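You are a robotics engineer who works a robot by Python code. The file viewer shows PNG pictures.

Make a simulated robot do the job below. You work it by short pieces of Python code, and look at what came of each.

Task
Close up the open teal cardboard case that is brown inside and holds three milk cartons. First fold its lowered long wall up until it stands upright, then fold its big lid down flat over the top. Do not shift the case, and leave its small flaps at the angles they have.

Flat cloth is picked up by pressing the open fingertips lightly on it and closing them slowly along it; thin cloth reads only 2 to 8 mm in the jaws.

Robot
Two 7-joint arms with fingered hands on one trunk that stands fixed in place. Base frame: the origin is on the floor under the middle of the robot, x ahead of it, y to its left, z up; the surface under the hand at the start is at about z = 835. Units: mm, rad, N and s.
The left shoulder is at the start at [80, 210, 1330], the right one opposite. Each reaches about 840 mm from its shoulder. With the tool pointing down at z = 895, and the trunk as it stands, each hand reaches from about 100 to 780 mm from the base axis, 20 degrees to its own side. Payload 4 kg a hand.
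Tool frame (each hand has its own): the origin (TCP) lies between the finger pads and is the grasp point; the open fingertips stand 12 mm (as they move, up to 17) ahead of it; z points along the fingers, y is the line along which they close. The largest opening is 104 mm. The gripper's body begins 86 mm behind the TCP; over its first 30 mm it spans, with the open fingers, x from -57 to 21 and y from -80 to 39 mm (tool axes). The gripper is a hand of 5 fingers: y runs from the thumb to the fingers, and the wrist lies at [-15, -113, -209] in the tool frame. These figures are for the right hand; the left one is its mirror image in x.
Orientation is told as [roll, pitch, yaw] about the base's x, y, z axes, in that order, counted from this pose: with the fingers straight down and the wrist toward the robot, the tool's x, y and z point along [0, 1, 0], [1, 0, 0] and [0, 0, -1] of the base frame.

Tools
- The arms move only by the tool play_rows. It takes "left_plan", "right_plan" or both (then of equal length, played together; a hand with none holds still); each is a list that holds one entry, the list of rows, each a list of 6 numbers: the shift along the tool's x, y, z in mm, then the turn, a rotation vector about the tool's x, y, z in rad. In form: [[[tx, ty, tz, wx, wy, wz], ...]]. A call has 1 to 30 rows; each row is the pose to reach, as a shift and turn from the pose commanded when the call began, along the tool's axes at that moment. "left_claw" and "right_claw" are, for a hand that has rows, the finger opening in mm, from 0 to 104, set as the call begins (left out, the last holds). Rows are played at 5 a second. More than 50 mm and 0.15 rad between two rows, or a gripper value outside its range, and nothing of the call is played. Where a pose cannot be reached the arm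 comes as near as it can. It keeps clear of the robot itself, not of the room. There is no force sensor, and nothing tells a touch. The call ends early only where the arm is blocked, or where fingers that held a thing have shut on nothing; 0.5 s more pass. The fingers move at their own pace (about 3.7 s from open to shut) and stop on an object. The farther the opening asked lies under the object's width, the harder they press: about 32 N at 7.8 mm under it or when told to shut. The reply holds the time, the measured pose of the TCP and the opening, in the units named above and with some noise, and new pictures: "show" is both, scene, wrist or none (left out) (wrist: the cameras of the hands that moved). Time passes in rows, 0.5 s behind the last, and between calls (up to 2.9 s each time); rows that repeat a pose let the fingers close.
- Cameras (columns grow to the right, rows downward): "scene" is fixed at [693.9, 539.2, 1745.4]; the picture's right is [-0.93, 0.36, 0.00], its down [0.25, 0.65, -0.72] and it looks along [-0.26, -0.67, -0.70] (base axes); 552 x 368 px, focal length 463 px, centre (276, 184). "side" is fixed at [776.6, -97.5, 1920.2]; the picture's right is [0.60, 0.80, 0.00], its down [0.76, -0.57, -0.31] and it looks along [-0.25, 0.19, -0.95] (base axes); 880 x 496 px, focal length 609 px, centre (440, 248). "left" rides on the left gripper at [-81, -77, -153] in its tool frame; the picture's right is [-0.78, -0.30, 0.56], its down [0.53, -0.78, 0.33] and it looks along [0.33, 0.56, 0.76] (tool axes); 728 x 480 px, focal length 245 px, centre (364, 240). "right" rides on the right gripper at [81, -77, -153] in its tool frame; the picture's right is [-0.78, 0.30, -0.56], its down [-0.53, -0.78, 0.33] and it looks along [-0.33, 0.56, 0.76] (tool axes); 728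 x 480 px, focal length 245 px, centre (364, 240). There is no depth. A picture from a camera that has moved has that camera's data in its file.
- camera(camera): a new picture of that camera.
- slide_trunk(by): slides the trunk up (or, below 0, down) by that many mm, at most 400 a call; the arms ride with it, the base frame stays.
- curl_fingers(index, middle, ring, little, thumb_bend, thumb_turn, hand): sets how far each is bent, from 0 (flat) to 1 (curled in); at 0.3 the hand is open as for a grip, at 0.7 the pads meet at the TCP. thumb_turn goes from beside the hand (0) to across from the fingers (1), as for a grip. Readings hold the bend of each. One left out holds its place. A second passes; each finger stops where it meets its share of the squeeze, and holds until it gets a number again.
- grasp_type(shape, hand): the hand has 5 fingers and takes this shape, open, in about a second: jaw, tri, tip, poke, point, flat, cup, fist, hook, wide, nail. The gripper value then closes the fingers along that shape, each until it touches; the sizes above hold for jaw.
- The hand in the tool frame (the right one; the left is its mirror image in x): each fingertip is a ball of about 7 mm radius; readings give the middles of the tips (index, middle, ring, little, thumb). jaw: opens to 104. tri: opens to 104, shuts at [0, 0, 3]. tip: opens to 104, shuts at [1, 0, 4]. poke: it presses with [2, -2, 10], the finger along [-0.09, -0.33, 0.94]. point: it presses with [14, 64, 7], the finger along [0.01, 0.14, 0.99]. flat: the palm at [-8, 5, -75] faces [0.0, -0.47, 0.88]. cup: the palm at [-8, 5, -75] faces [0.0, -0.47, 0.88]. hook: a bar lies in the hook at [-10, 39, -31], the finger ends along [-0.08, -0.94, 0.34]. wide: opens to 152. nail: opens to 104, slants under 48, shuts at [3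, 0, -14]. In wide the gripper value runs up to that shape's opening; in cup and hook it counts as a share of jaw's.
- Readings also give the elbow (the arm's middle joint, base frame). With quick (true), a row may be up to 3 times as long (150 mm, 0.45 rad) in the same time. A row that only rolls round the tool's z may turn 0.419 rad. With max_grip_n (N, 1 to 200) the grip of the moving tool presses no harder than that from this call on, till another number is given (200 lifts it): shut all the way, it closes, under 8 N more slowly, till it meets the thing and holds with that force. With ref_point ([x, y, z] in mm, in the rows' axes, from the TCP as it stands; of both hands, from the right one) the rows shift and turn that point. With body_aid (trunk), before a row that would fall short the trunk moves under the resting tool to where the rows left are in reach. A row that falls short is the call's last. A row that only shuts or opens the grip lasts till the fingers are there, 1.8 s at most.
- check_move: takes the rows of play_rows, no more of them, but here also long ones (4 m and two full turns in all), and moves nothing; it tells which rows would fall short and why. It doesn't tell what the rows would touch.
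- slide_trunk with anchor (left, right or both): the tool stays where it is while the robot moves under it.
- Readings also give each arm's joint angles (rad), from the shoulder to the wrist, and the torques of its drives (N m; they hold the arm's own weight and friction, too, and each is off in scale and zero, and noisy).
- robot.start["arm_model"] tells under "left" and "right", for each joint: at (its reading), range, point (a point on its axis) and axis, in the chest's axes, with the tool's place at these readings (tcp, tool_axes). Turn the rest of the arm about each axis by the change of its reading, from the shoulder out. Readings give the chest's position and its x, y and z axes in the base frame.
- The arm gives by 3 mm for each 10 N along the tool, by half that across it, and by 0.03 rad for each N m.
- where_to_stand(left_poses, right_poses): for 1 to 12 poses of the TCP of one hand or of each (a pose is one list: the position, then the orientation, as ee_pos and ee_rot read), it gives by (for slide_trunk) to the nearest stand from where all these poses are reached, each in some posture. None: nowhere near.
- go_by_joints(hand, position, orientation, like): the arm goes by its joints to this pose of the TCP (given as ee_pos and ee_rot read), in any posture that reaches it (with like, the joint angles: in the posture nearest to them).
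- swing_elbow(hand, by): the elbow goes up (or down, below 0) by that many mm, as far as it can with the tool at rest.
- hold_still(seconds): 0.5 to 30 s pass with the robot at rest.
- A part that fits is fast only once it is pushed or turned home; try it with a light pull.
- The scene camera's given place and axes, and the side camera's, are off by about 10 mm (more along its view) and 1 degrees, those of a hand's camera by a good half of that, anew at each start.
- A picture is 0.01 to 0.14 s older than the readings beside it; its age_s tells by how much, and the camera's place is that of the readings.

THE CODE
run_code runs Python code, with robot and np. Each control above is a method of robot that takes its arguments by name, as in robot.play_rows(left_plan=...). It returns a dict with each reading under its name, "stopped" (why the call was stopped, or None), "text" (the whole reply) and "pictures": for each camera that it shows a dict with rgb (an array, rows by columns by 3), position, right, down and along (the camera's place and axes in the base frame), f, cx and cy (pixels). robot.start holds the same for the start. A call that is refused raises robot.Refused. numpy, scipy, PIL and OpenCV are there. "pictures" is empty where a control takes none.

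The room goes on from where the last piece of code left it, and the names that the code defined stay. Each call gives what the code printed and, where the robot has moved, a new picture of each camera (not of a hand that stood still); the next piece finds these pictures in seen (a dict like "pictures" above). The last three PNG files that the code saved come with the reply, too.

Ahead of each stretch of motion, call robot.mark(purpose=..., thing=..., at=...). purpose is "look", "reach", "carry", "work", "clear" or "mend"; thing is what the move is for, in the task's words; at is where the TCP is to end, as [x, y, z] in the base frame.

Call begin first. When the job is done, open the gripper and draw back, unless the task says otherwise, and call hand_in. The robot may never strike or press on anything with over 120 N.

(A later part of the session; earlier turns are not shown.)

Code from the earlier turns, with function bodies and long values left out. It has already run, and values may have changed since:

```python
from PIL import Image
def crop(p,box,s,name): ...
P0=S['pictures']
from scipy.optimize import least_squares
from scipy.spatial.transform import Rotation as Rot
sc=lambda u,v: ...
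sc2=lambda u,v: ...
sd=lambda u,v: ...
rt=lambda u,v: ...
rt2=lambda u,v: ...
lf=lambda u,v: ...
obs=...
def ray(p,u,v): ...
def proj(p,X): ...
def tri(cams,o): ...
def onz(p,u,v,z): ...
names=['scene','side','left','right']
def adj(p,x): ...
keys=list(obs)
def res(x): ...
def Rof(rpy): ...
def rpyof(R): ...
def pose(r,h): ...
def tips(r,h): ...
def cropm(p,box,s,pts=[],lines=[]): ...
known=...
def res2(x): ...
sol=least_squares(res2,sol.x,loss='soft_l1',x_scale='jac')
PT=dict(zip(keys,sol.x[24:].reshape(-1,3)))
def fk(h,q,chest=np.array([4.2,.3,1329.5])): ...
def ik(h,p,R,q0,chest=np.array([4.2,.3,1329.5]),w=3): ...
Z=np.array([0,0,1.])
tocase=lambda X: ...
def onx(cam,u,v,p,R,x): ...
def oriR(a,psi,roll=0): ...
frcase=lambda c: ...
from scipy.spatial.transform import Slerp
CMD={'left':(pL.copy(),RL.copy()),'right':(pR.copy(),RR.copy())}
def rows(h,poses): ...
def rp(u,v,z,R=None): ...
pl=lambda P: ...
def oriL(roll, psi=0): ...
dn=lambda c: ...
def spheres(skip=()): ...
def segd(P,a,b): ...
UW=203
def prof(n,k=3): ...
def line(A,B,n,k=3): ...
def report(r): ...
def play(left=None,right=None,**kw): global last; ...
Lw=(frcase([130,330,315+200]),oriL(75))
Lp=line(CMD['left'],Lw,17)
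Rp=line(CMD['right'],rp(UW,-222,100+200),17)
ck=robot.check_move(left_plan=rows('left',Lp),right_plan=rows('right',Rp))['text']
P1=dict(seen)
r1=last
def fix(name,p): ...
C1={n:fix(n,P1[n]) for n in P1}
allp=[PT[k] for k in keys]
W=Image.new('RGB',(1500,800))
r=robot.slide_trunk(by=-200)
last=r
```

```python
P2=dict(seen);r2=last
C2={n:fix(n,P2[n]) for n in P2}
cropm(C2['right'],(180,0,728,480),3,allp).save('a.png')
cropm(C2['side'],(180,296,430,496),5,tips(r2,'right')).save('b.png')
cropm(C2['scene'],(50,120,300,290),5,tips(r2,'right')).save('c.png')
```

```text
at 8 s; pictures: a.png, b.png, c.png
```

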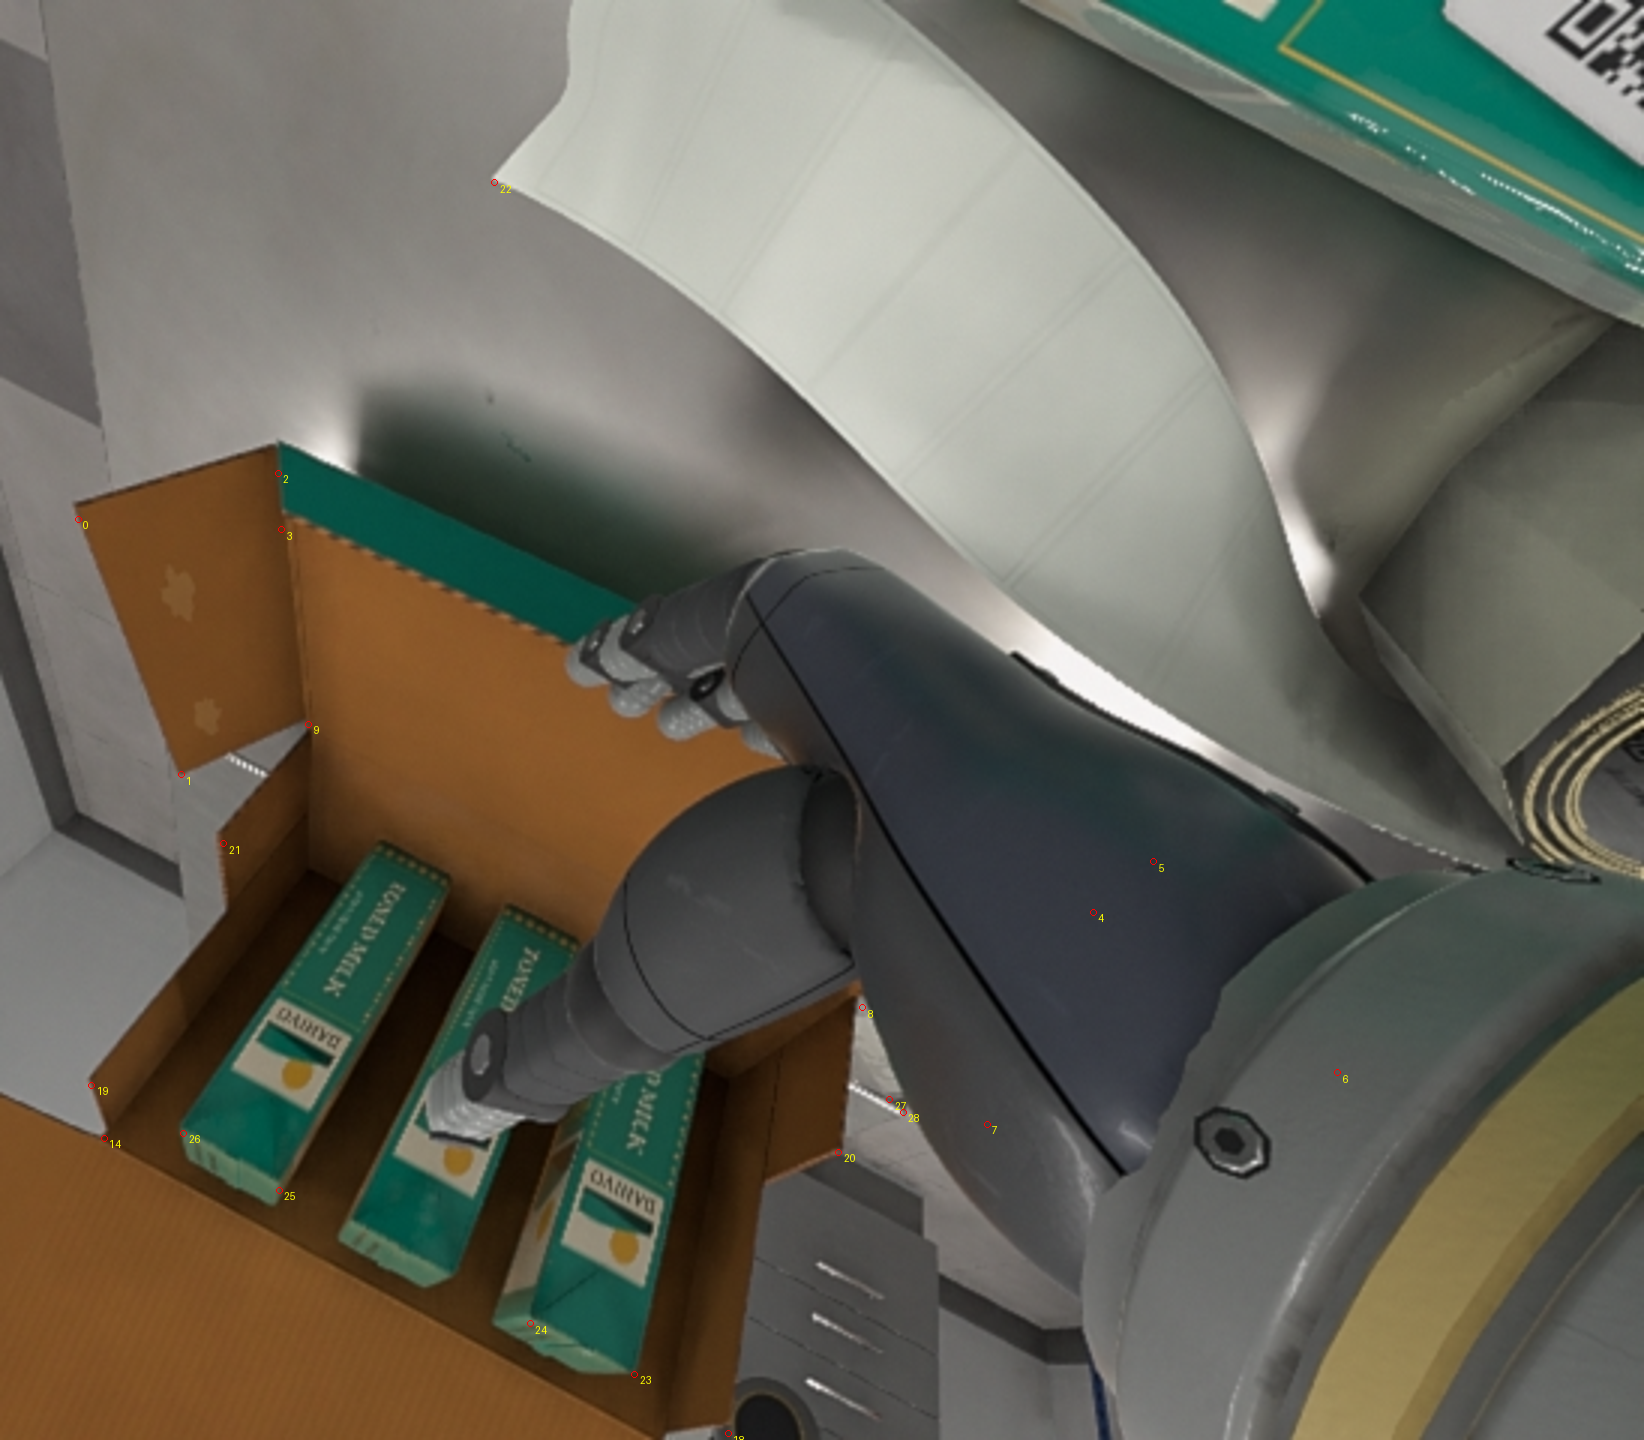

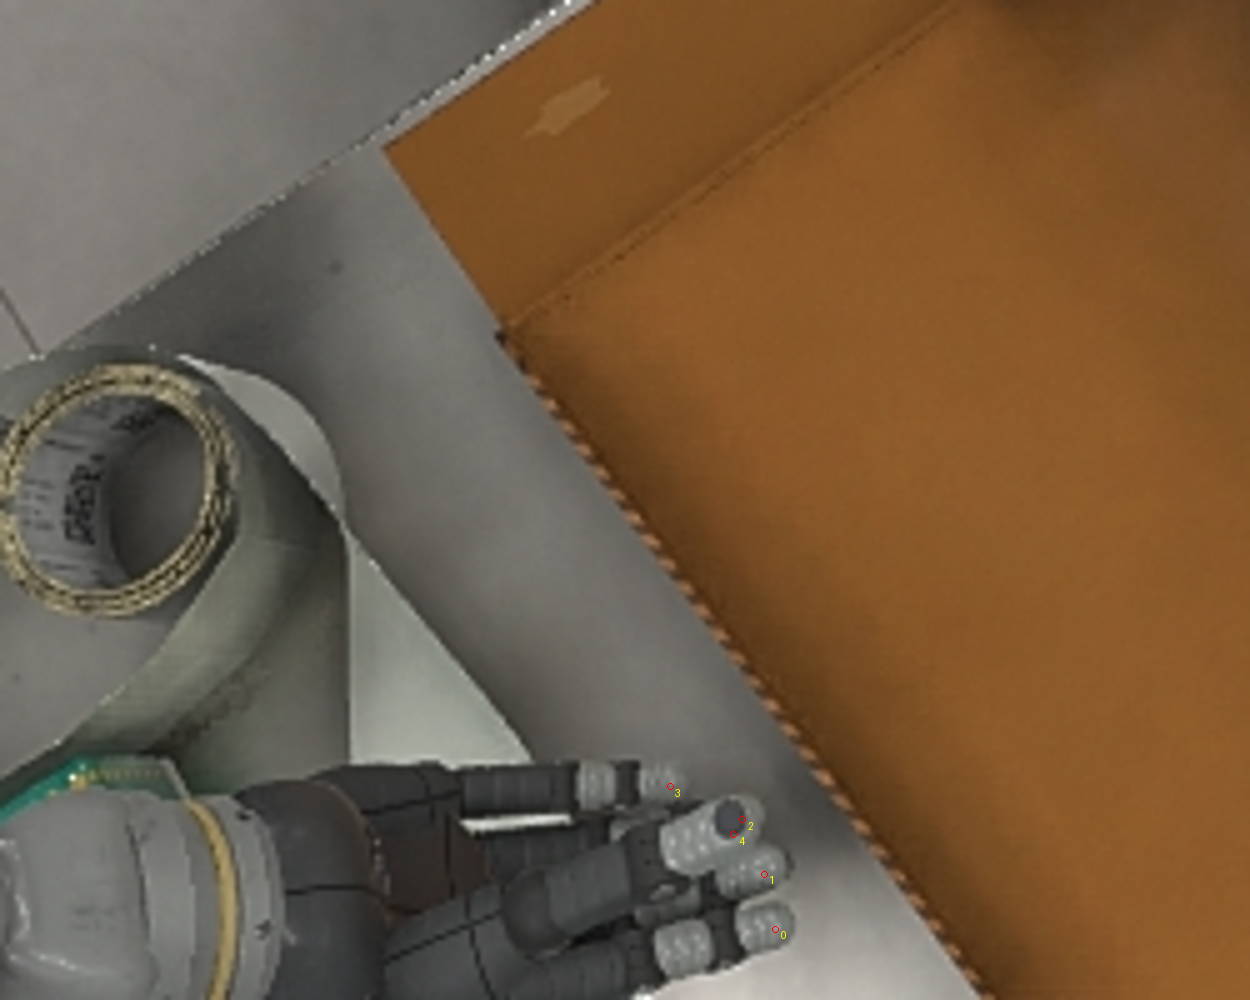

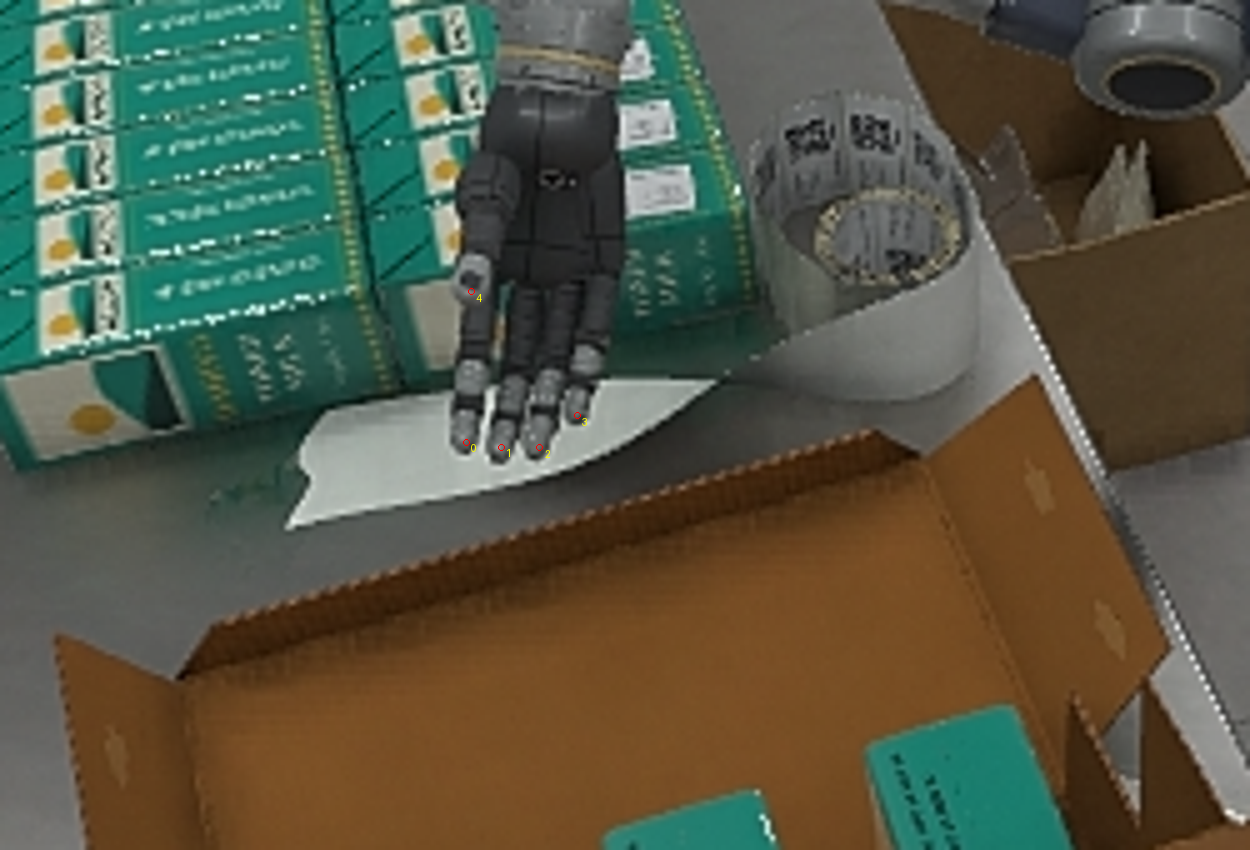

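```python
ra=lambda u,v:('right1',200+u/3,v/3)
rb=lambda u,v:('right2',180+u/3,v/3)
add={'wfar_flap_top':[ra(307,353),rb(75,504)],'wfar_flap_hinge':[ra(304,595),rb(182,773)],'lip_far':[ra(437,364),rb(285,515)],'lip_near':[ra(977,601)],
'wnear_flap_top':[ra(1131,697)],'whinge_far':[ra(390,570),rb(307,722)],'paper_tip':[ra(590,137),rb(492,179)],'lid_far_top':[ra(36,1022),('right2',122,442),('left2',332,93)],
'lid_far_h':[ra(134,842),('right2',168,360)],'lhinge_far':[ra(240,879),rb(106,1136)],'lid_near_top':[ra(695,1367)],'lid_near_h':[ra(776,1167)],'backflap_far':[ra(248,815),rb(90,1083)],
'botflap_far':[ra(336,642),rb(219,834)],'botflap_near':[rb(841,1153)],'backflap_near':[rb(728,1424)],
'wout_far':[ra(424,321),rb(278,440),('scene',50+177/5,120+680/5),rt2(1000,436)],'wout_near':[ra(1022,586),('side',180+497/5,296+335/5),rt2(683,1102),('scene',50+921/5,120+456/5)],'speck':[ra(570,290),rb(490,398)],
'back_bot_near':[sc(1017,648),('left2',333,474)]}
obs2={k:list(v) for k,v in obs.items()}
for k,v in add.items():obs2[k]=obs2.get(k,[])+v
RAW=dict(P0);RAW.update(right1=P1['right'],right2=P2['right'],left2=P2['left'])
def fixx(name,p,x):
    base=name.rstrip('0123456789');i=names.index(base);x=x[6*i:6*i+6]
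    if base in('scene','side'):return adj(p,x)
    B0=np.array([P0[base][k] for k in('right','down','along')]).T;B=np.array([p[k] for k in('right','down','along')]).T
    M=B@B0.T
    return adj(p,np.r_[M@x[:3],M@x[3:]])
t1=tips(r1,'right');t2=tips(r2,'right');tl1=tips(r1,'left')
known2=known+[('scene',t2[0],50+464/5,120+440/5),('scene',t2[2],50+538/5,120+447/5),('side',t2[0],180+773/5,296+925/5),('side',t2[3],180+667/5,296+783/5),('side',t1[3],180+(1250-750)/5,346+541/5),('side',tl1[4],580+88/5,218/5),('scene',tl1[4],90+893/4,60+788/4)]
keys2=list(obs2)
def res3(x):
    cams={n:fixx(n,RAW[n],x) for n in RAW};X=dict(zip(keys2,x[24:].reshape(-1,3)));r=[]
    for k in keys2:
        for c,u,v in obs2[k]: r+=list((proj(cams[c],X[k])-[u,v])/0.7)
    for i,n in enumerate(names):
        s=1 if i<2 else .55
        r+=list(x[6*i:6*i+3]/(9*s))+list(x[6*i+3:6*i+6]/(0.013*s))
    for c,T,u,v in known2: r+=list((proj(cams[c],T)-[u,v])/(1.2 if c in('scene','side') else 2.5))
    r+=[(X['tablecorner1'][2]-X['paper_tip'][2])/4,(X['ltop_near'][2]-X['ltop_far'][2])/3,(X['c1a'][2]-X['c3b'][2])/2,(X['c1b'][2]-X['c3a'][2])/2]
    return np.array(r)
cams={n:fixx(n,RAW[n],sol.x) for n in RAW}
sol=least_squares(res3,np.r_[sol.x[:24],np.array([tri(cams,obs2[k]) for k in keys2]).ravel()],loss='soft_l1',x_scale='jac')
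cams={n:fixx(n,RAW[n],sol.x) for n in RAW}
PT=dict(zip(keys2,sol.x[24:].reshape(-1,3)))
print(np.round(sol.x[:24].reshape(4,6),4).tolist())
for k in keys2: print(k,np.round(tocase(PT[k]),1),[round(float(np.linalg.norm(proj(cams[c],PT[k])-[u,v])),1) for c,u,v in obs2[k]])
```

```text
[[-1.3638, 17.3822, 9.0692, -0.0044, 0.0113, 0.0113], [0.0579, -2.2199, -3.3421, -0.012, 0.005, 0.0064], [1.7757, 1.2575, -10.9021, -0.0017, -0.004, -0.0008], [1.2667, -3.657, -2.3055, 0.0024, 0.0081, -0.0054]]
wfar_flap_top [ 410.  -188.8   99.2] [0.4, 0.1, 0.9, 0.1, 0.3]
wfar_flap_hinge [410.   -2.1  73.6] [0.6, 0.3, 0.4, 0.9, 0.6, 0.6]
wfar_top [ 370.1 -195.9   38.2] [0.3, 0.2, 0.3]
lip_far [ 347.6 -197.7   66.1] [0.2, 0.3, 1.5, 0.3, 0.2]
lip_near [  26.2 -198.3   66.5] [1.0, 1.5, 0.2]
wnear_top [  -0.3 -199.9   32.1] [0.7, 0.8, 0.5]
wnear_flap_top [ -62.3 -190.2   79.8] [0.5, 0.6, 0.8, 0.6]
wnear_flap_hinge [-61.9 -19.9  54.1] [0.4, 0.1, 0.0, 0.2]
whinge_near [-0.6 -1.7 10.5] [0.4, 2.3, 0.3]
whinge_far [375.4  -0.1   2.2] [0.7, 0.3, 0.2, 0.4, 0.5]
lid_near_top [-89.1 277.8 339.7] [0.4, 0.5, 0.5, 1.3]
lid_near_h [-88.7 181.  221.3] [0.2, 0.3, 0.2, 0.1]
lid_far_top [462.6 276.7 340. ] [0.7, 1.3, 1.1, 1.8, 1.0]
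lid_far_h [462.3 180.2 221. ] [0.1, 0.2, 0.2, 1.4, 0.6]
lhinge_far [370.8 174.8 212.2] [0.5, 0.6, 1.9, 0.5, 0.5]
lhinge_near [  4.1 173.2 215.2] [0.4, 0.3]
ltop_near [ -4.5 282.5 346.3] [0.4, 0.3]
ltop_far [377.5 281.4 347. ] [0.1, 0.3]
backflap_near [  3.3  93.8 203.1] [1.0, 0.7, 0.6]
backflap_far [368.9  92.1 205.2] [0.6, 0.6, 1.7, 0.8, 0.2]
botflap_near [ 0.7 11.9 91.1] [0.3, 0.2, 0.1]
botflap_far [372.9  11.5  89.6] [0.3, 1.6, 0.8, 0.6]
paper_tip [ 314.3 -309.4    1.5] [0.4, 0.7, 1.8, 0.5, 0.4]
c1a [ 56.7  87.3 203.6] [1.0, 0.6, 0.3, 1.3]
c1b [113.6  85.2 205.9] [0.8, 0.3, 0.1, 0.4]
c3a [255.6  87.6 206. ] [0.8, 0.6, 0.4, 0.6]
c3b [312.4  84.2 204.5] [0.3, 0.0, 0.7, 0.4]
tablecorner1 [-82.1 102.   -1.1] [0.5, 0.2, 1.6]
tablecorner2 [-97.8 110.9  -4.9] [0.1, 0.3, 0.5]
wout_far [ 373.9 -203.2   31.3] [0.6, 0.5, 0.1, 0.4]
wout_near [  -1.2 -202.3   32.9] [0.3, 0.2, 0.1, 0.3]
speck [ 300.  -241.8    2.9] [0.2, 0.1]
back_bot_near [  1.4 175.6  -2.2] [0.9, 0.5]
at 8 s; pictures: none, as the robot has not moved
```

```python
for h in CMD: CMD[h]=pose(r2,h)
P=rp(UW,-218,22)
for t in [(-58,25,-80),(-58,0,-100),(-50,-30,-129),(-46,38,-50)]:print(np.round(tocase(P[0]+P[1]@np.array(t))))
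path=[rp(UW,v,z) for v,z in [(-223,95),(-222,80),(-221,63),(-221,47),(-220,34),(-218,24),(-213,19),(-206,17.5),(-199,17.5),(-193,17.5),(-190,17.5)]]
ck=robot.check_move(right_plan=rows('right',path))['text'];print(ck)
if 'every row is in reach' in ck:
    r3=r=play(right=path,show='both')
```

```text
[ 122. -269.   59.]
[ 112. -282.   86.]
[ 104. -306.  120.]
[ 147. -249.   44.]
every row is in reach
right fingertips at the last pose, as now bent (base frame): [[719.0, -236.0, 855.0], [704.0, -230.0, 851.0], [687.0, -228.0, 849.0], [666.0, -240.0, 850.0], [700.0, -213.0, 968.0]]
t 10.5 stopped None chest [3.6, 0.5, 1130.7]
left [ 602.8  286.2 1150.2] err [ 2.1 -0.6 -1.2] [0. 0. 0.] q [0.82, 1.166, -0.396, 1.138, 1.655, -1.422, 0.548] tau [-0.98, 15.17, 3.06, 3.4, 0.89, 0.97, -0.13] elbow [257.2, 410.9, 996.1] bend [0.3, 0.3, 0.3, 0.3, 0.3, 0.97]
   tips [[187.5, 326.5, 320.5], [187.7, 329.2, 303.6], [189.5, 338.0, 288.5], [186.9, 360.3, 278.3], [70.4, 328.2, 314.5]]
right [ 705.9 -225.9  911.4] err [ 0.3  0.  -1.1] [ 0.008  0.003 -0.003] q [0.478, 1.131, -0.454, 0.641, 1.176, -1.454, 1.651] tau [0.26, 15.4, 1.35, 4.72, 0.9, -0.08, 0.01] elbow [307.8, -337.3, 984.5] bend [0.3, 0.3, 0.3, 0.3, 0.3, 0.97]
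   tips [[217.7, -197.3, 18.8], [203.1, -190.5, 16.5], [186.0, -186.8, 12.9], [164.4, -197.6, 16.2], [200.3, -173.4, 133.6]]
at 10 s; pictures: scene, right, side
```

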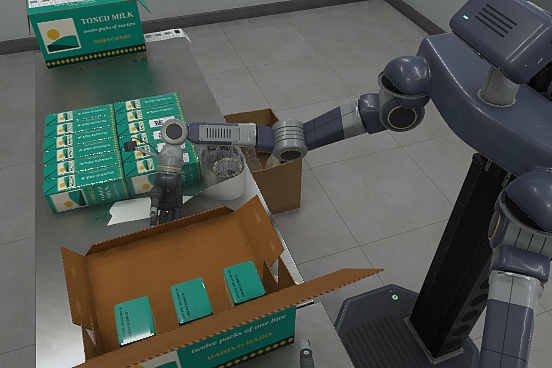

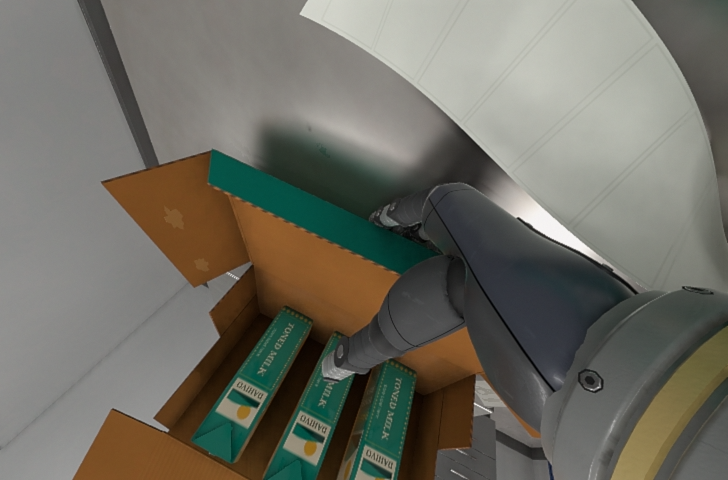

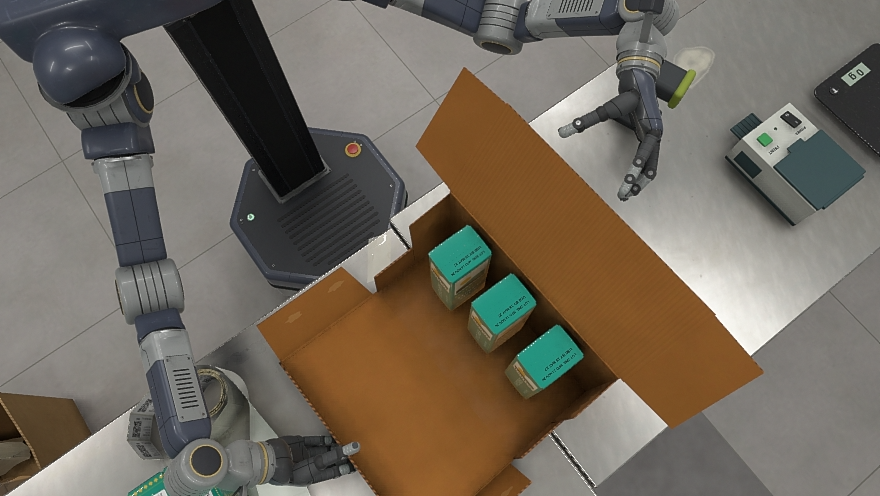

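```python
P3=dict(seen)
Hv,Hz=4,2
a0=np.arctan2(17.5-Hz,Hv+190);a1=np.arccos(16/185)
path=[]
for t in prof(26,4):
    a=a0+(a1-a0)*t;rad=np.interp(np.degrees(a),[0,22,65,90],[194.6,194.6,186,185])
    path.append(rp(UW,Hv-rad*np.cos(a),Hz+rad*np.sin(a)))
ck=robot.check_move(right_plan=rows('right',path))['text'];print(ck)
if 'every row is in reach' in ck:
    robot.mark(purpose='work',thing='lowered long wall of the case',at=[float(x) for x in path[-1][0]])
    r4=r=play(right=path,show='both')
```

```text
every row is in reach
right fingertips at the last pose, as now bent (base frame): [[710.0, -59.0, 1024.0], [695.0, -53.0, 1021.0], [677.0, -51.0, 1018.0], [656.0, -63.0, 1020.0], [691.0, -36.0, 1138.0]]
t 16.9 stopped None chest [4.0, 0.4, 1130.1]
left [ 601.5  286.9 1151.5] err [0.8 0.1 0.1] [0. 0. 0.] q [0.82, 1.168, -0.396, 1.136, 1.655, -1.424, 0.55] tau [-0.8, 14.9, 2.94, 3.69, 0.93, 0.99, -0.1] elbow [257.2, 410.9, 996.1] bend [0.3, 0.3, 0.3, 0.3, 0.3, 0.97]
   tips [[186.3, 327.3, 321.8], [186.4, 330.0, 304.9], [188.3, 338.8, 289.8], [185.7, 361.0, 279.6], [69.1, 328.9, 315.8]]
right [ 695.8  -48.1 1082.2] err [-0.6  0.1  0.7] [ 0.006  0.002 -0.003] q [0.234, 1.33, -0.499, 0.937, 1.136, -1.529, 2.253] tau [0.0, 14.86, 2.27, 2.9, 0.4, 0.42, 0.01] elbow [357.9, -288.7, 1039.7] bend [0.3, 0.31, 0.3, 0.3, 0.3, 0.97]
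   tips [[216.9, -19.3, 189.6], [202.0, -12.5, 188.0], [186.5, -8.8, 184.3], [163.7, -19.6, 187.0], [199.4, 4.7, 304.3]]
at 17 s; pictures: scene, right, side
```

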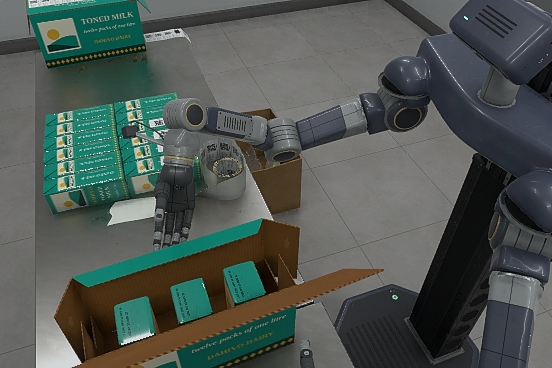

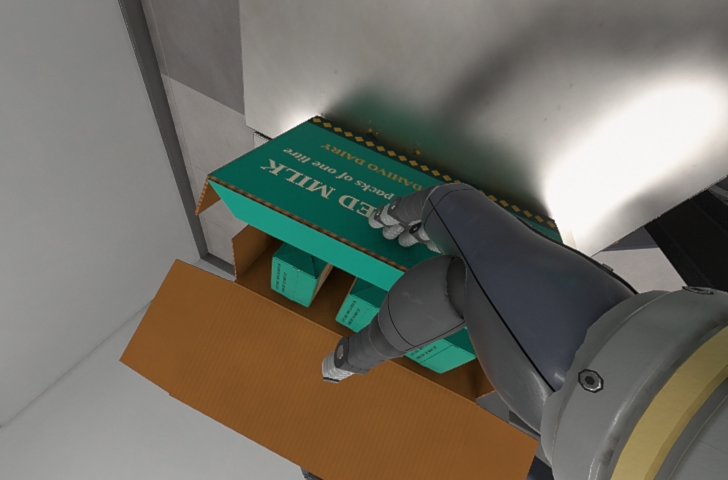

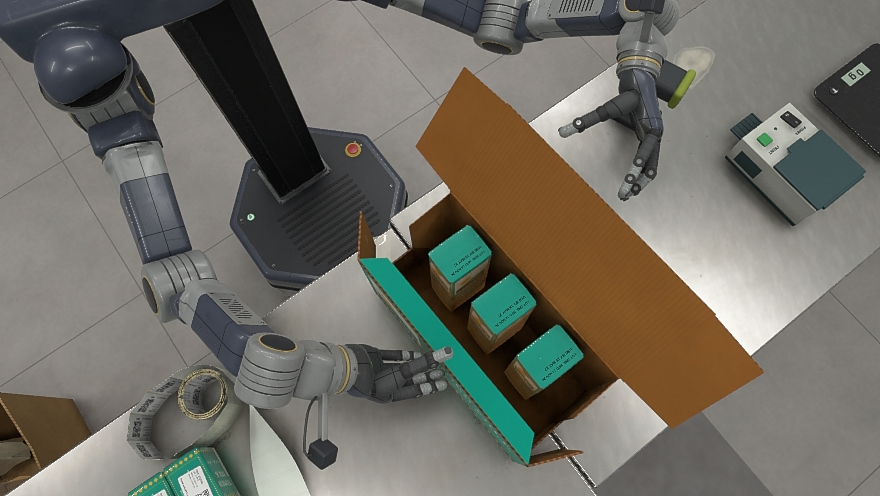

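```python
P4=dict(seen);C4={n:fix(n,P4[n]) for n in P4}
cropm(C4['right'],(170,90,590,410),4).save('a.png')
cropm(C4['side'],(340,190,640,490),5).save('b.png')
cropm(C4['scene'],(40,200,320,368),5).save('c.png')
```

```text
at 17 s; pictures: a.png, b.png, c.png
```

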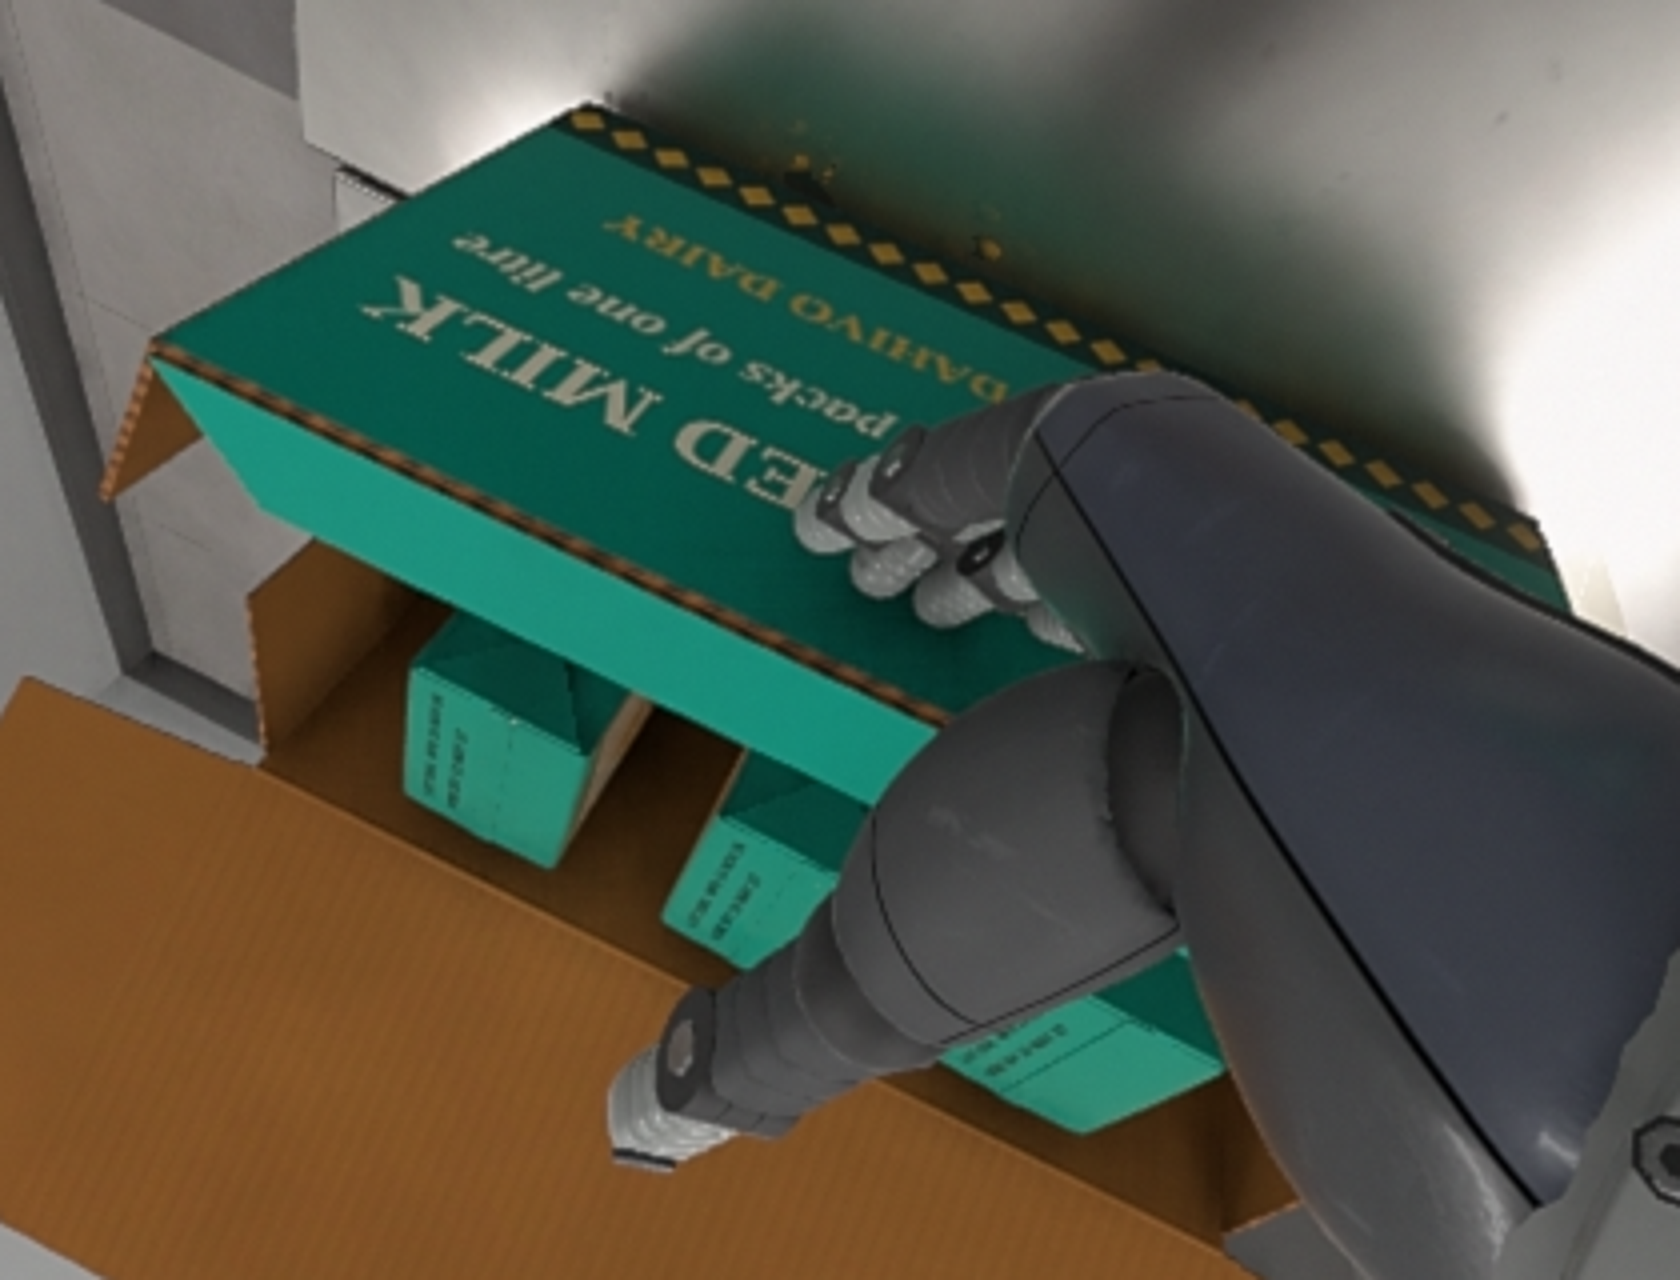

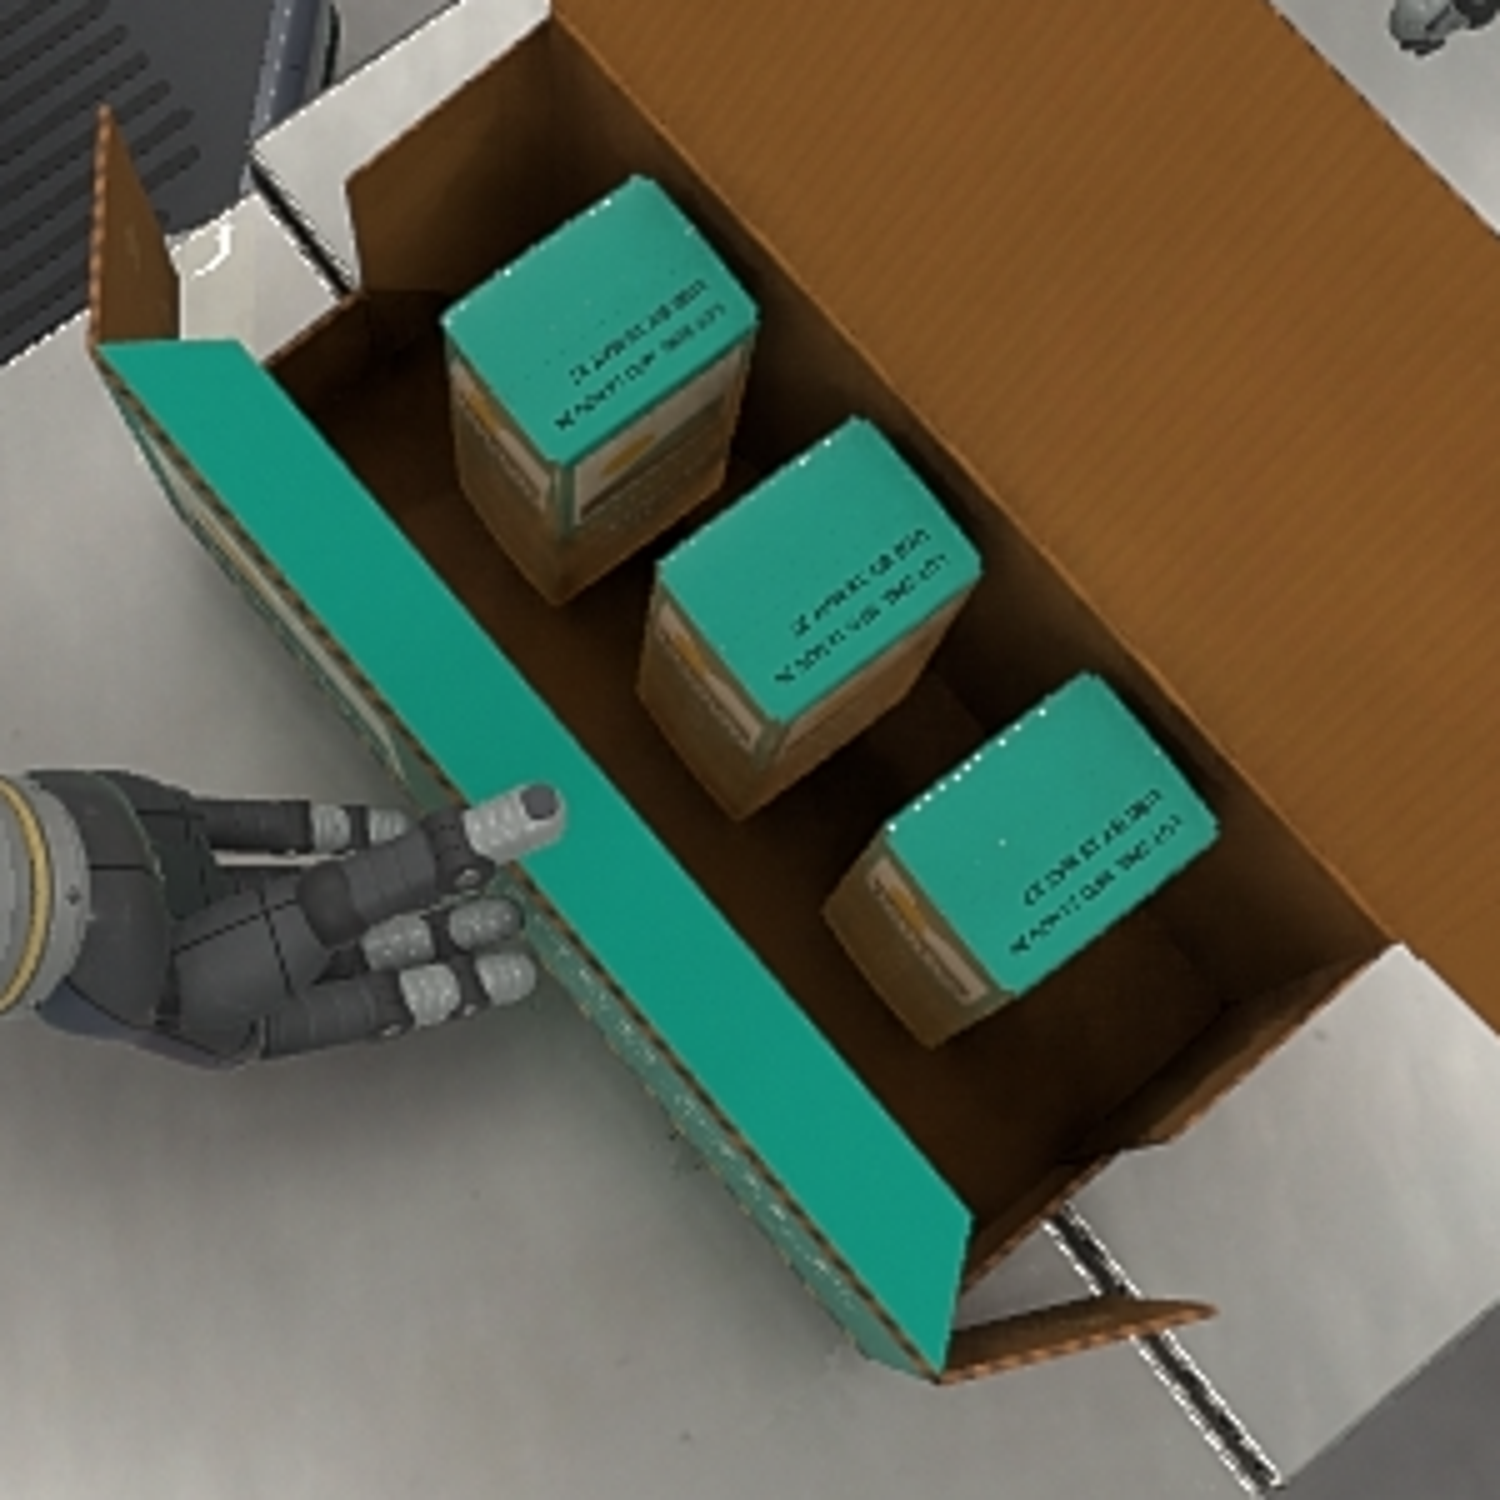

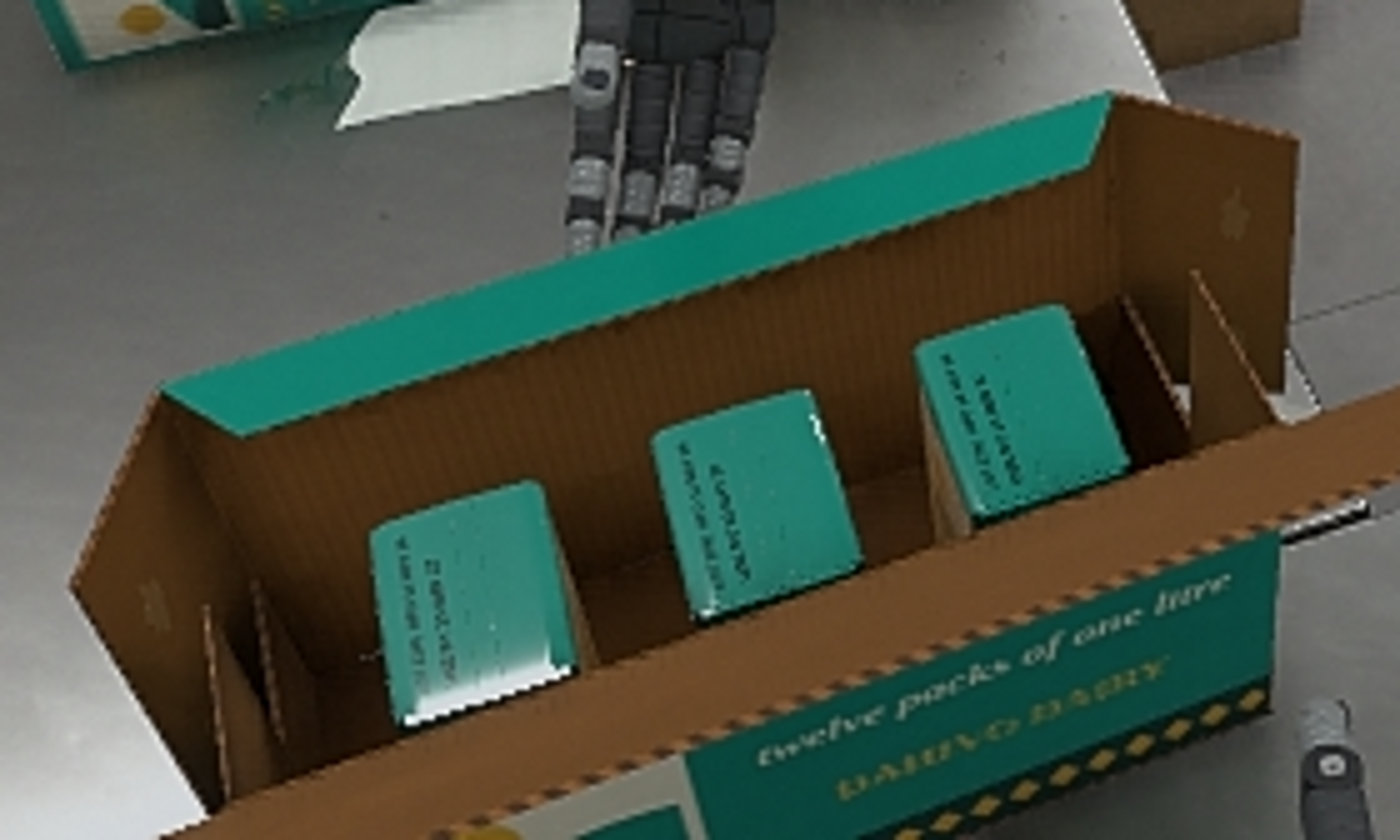

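```python
A=lambda u,v:('right',170+u/4,90+v/4);B=lambda u,v:('side',340+u/5,190+v/5);Cc=lambda u,v:('scene',40+u/5,200+v/5)
m={'top_far':[A(153,340),B(935,1382),Cc(160,385)],'top_near':[B(92,350),Cc(1114,90)],'bot_far':[A(590,101),B(866,1357)],'lip_far':[A(262,508),B(972,1217),Cc(240,437)],'lip_near':[B(243,340),Cc(1089,166)],
'flap_far':[A(104,500),B(1217,1310),Cc(71,587)],'flap_near':[B(104,104),Cc(1298,138)],'c3b':[A(411,668),B(1012,995),Cc(370,530)],'lhinge_far':[A(262,768),B(1400,943)]}
M4={}
for k,o in m.items():
    X=tri(C4,o);M4[k]=X;print(k,np.round(tocase(X),1),[round(float(np.linalg.norm(proj(C4[c],X)-[u,v])),1) for c,u,v in o])
for uv in[(590,101),(1538,520)]:print(tocase(onz(C4['right'],*A(*uv)[1:],836)))
print(tocase(onz(C4['side'],*B(866,1357)[1:],836)))
```

```text
top_far [373.9  -2.1 210.8] [0.7, 0.1, 0.3]
top_near [ -1.6  -0.1 211.6] [0.2, 0.2]
bot_far [374.8   0.8   3. ] [0.4, 0.4]
lip_far [349.   34.3 213.2] [0.2, 0.2, 0.2]
lip_near [ 24.8  36.1 214.3] [0.5, 0.3]
flap_far [409.7  69.8 208.5] [0.3, 0.5, 0.4]
flap_near [-61.9  50.8 209.2] [0.6, 0.5]
c3b [313.1  84.4 204.9] [0.3, 0.6, 0.4]
lhinge_far [370.4 175.7 212.6] [0.4, 0.5]
[375.315   2.169   1.   ]
[-1.708  3.453  1.   ]
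[375.349   0.563   1.   ]
at 17 s; pictures: none, as the robot has not moved
```

```python
zt=186.3
path=[rp(UW,v,zt) for v in(-9.5,-7.5,-6.5)]
robot.mark(purpose='work',thing='lowered long wall of the case',at=[float(x) for x in path[-1][0]])
r5=play(right=path,show='both');P5=r5['pictures']
path=[rp(UW,v,zt) for v in(-10,-18,-30,-40)]
robot.mark(purpose='clear',thing='long wall of the case',at=[float(x) for x in path[-1][0]])
r6=play(right=path,show='both');P6=r6['pictures']
print(P5.keys())
W=Image.new('RGB',(1400,1680))
for i,P in enumerate((P5,P6)):W.paste(cropm(fix('scene',P['scene']),(40,200,320,368),5,M4.values()),(0,840*i))
W.save('a.png')
```

```text
t 17.8 stopped None chest [4.0, 0.2, 1130.1]
left [ 601.5  286.7 1151.6] err [ 0.8 -0.1  0.2] [0. 0. 0.] q [0.82, 1.168, -0.396, 1.138, 1.655, -1.424, 0.55] tau [-0.9, 14.67, 2.97, 3.63, 0.92, 1.01, -0.12] elbow [256.8, 411.3, 995.1] bend [0.3, 0.3, 0.3, 0.3, 0.3, 0.97]
   tips [[186.3, 327.1, 321.9], [186.4, 329.8, 305.0], [188.3, 338.6, 289.9], [185.7, 360.8, 279.7], [69.1, 328.7, 315.9]]
right [ 697.1  -44.4 1081.5] err [ 1.  -1.8  0.2] [ 0.005  0.002 -0.004] q [0.225, 1.33, -0.501, 0.935, 1.133, -1.524, 2.257] tau [-0.25, 14.72, 2.04, 3.51, 0.59, 0.5, 0.04] elbow [357.0, -279.7, 1039.1] bend [0.3, 0.31, 0.29, 0.3, 0.3, 0.97]
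   tips [[218.4, -15.7, 188.9], [203.5, -8.9, 187.3], [186.8, -5.7, 183.2], [165.1, -16.0, 186.3], [200.9, 8.4, 303.6]]
t 19.0 stopped None chest [4.0, 0.3, 1130.4]
left [ 601.5  286.6 1151.5] err [ 0.8 -0.2  0.1] [0. 0. 0.] q [0.82, 1.166, -0.396, 1.138, 1.655, -1.422, 0.55] tau [-0.83, 14.64, 3.15, 3.56, 0.94, 1.01, -0.11] elbow [258.4, 413.2, 993.3] bend [0.3, 0.3, 0.3, 0.3, 0.3, 0.97]
   tips [[186.3, 327.0, 321.8], [186.4, 329.7, 304.9], [188.3, 338.5, 289.8], [185.7, 360.7, 279.6], [69.1, 328.6, 315.8]]
right [ 697.2  -75.3 1081.9] err [-0.6  0.8  0.6] [ 0.007  0.003 -0.001] q [0.288, 1.335, -0.504, 0.922, 1.173, -1.546, 2.206] tau [-0.18, 15.96, 2.26, 2.66, 0.51, 0.3, -0.07] elbow [354.8, -302.2, 1042.8] bend [0.3, 0.31, 0.3, 0.3, 0.3, 0.97]
   tips [[216.9, -46.5, 189.3], [201.9, -39.7, 187.6], [185.6, -35.5, 184.4], [163.6, -46.9, 186.7], [199.4, -22.5, 304.1]]
dict_keys(['scene', 'right'])
at 19 s; pictures: scene, right, side, a.png
```

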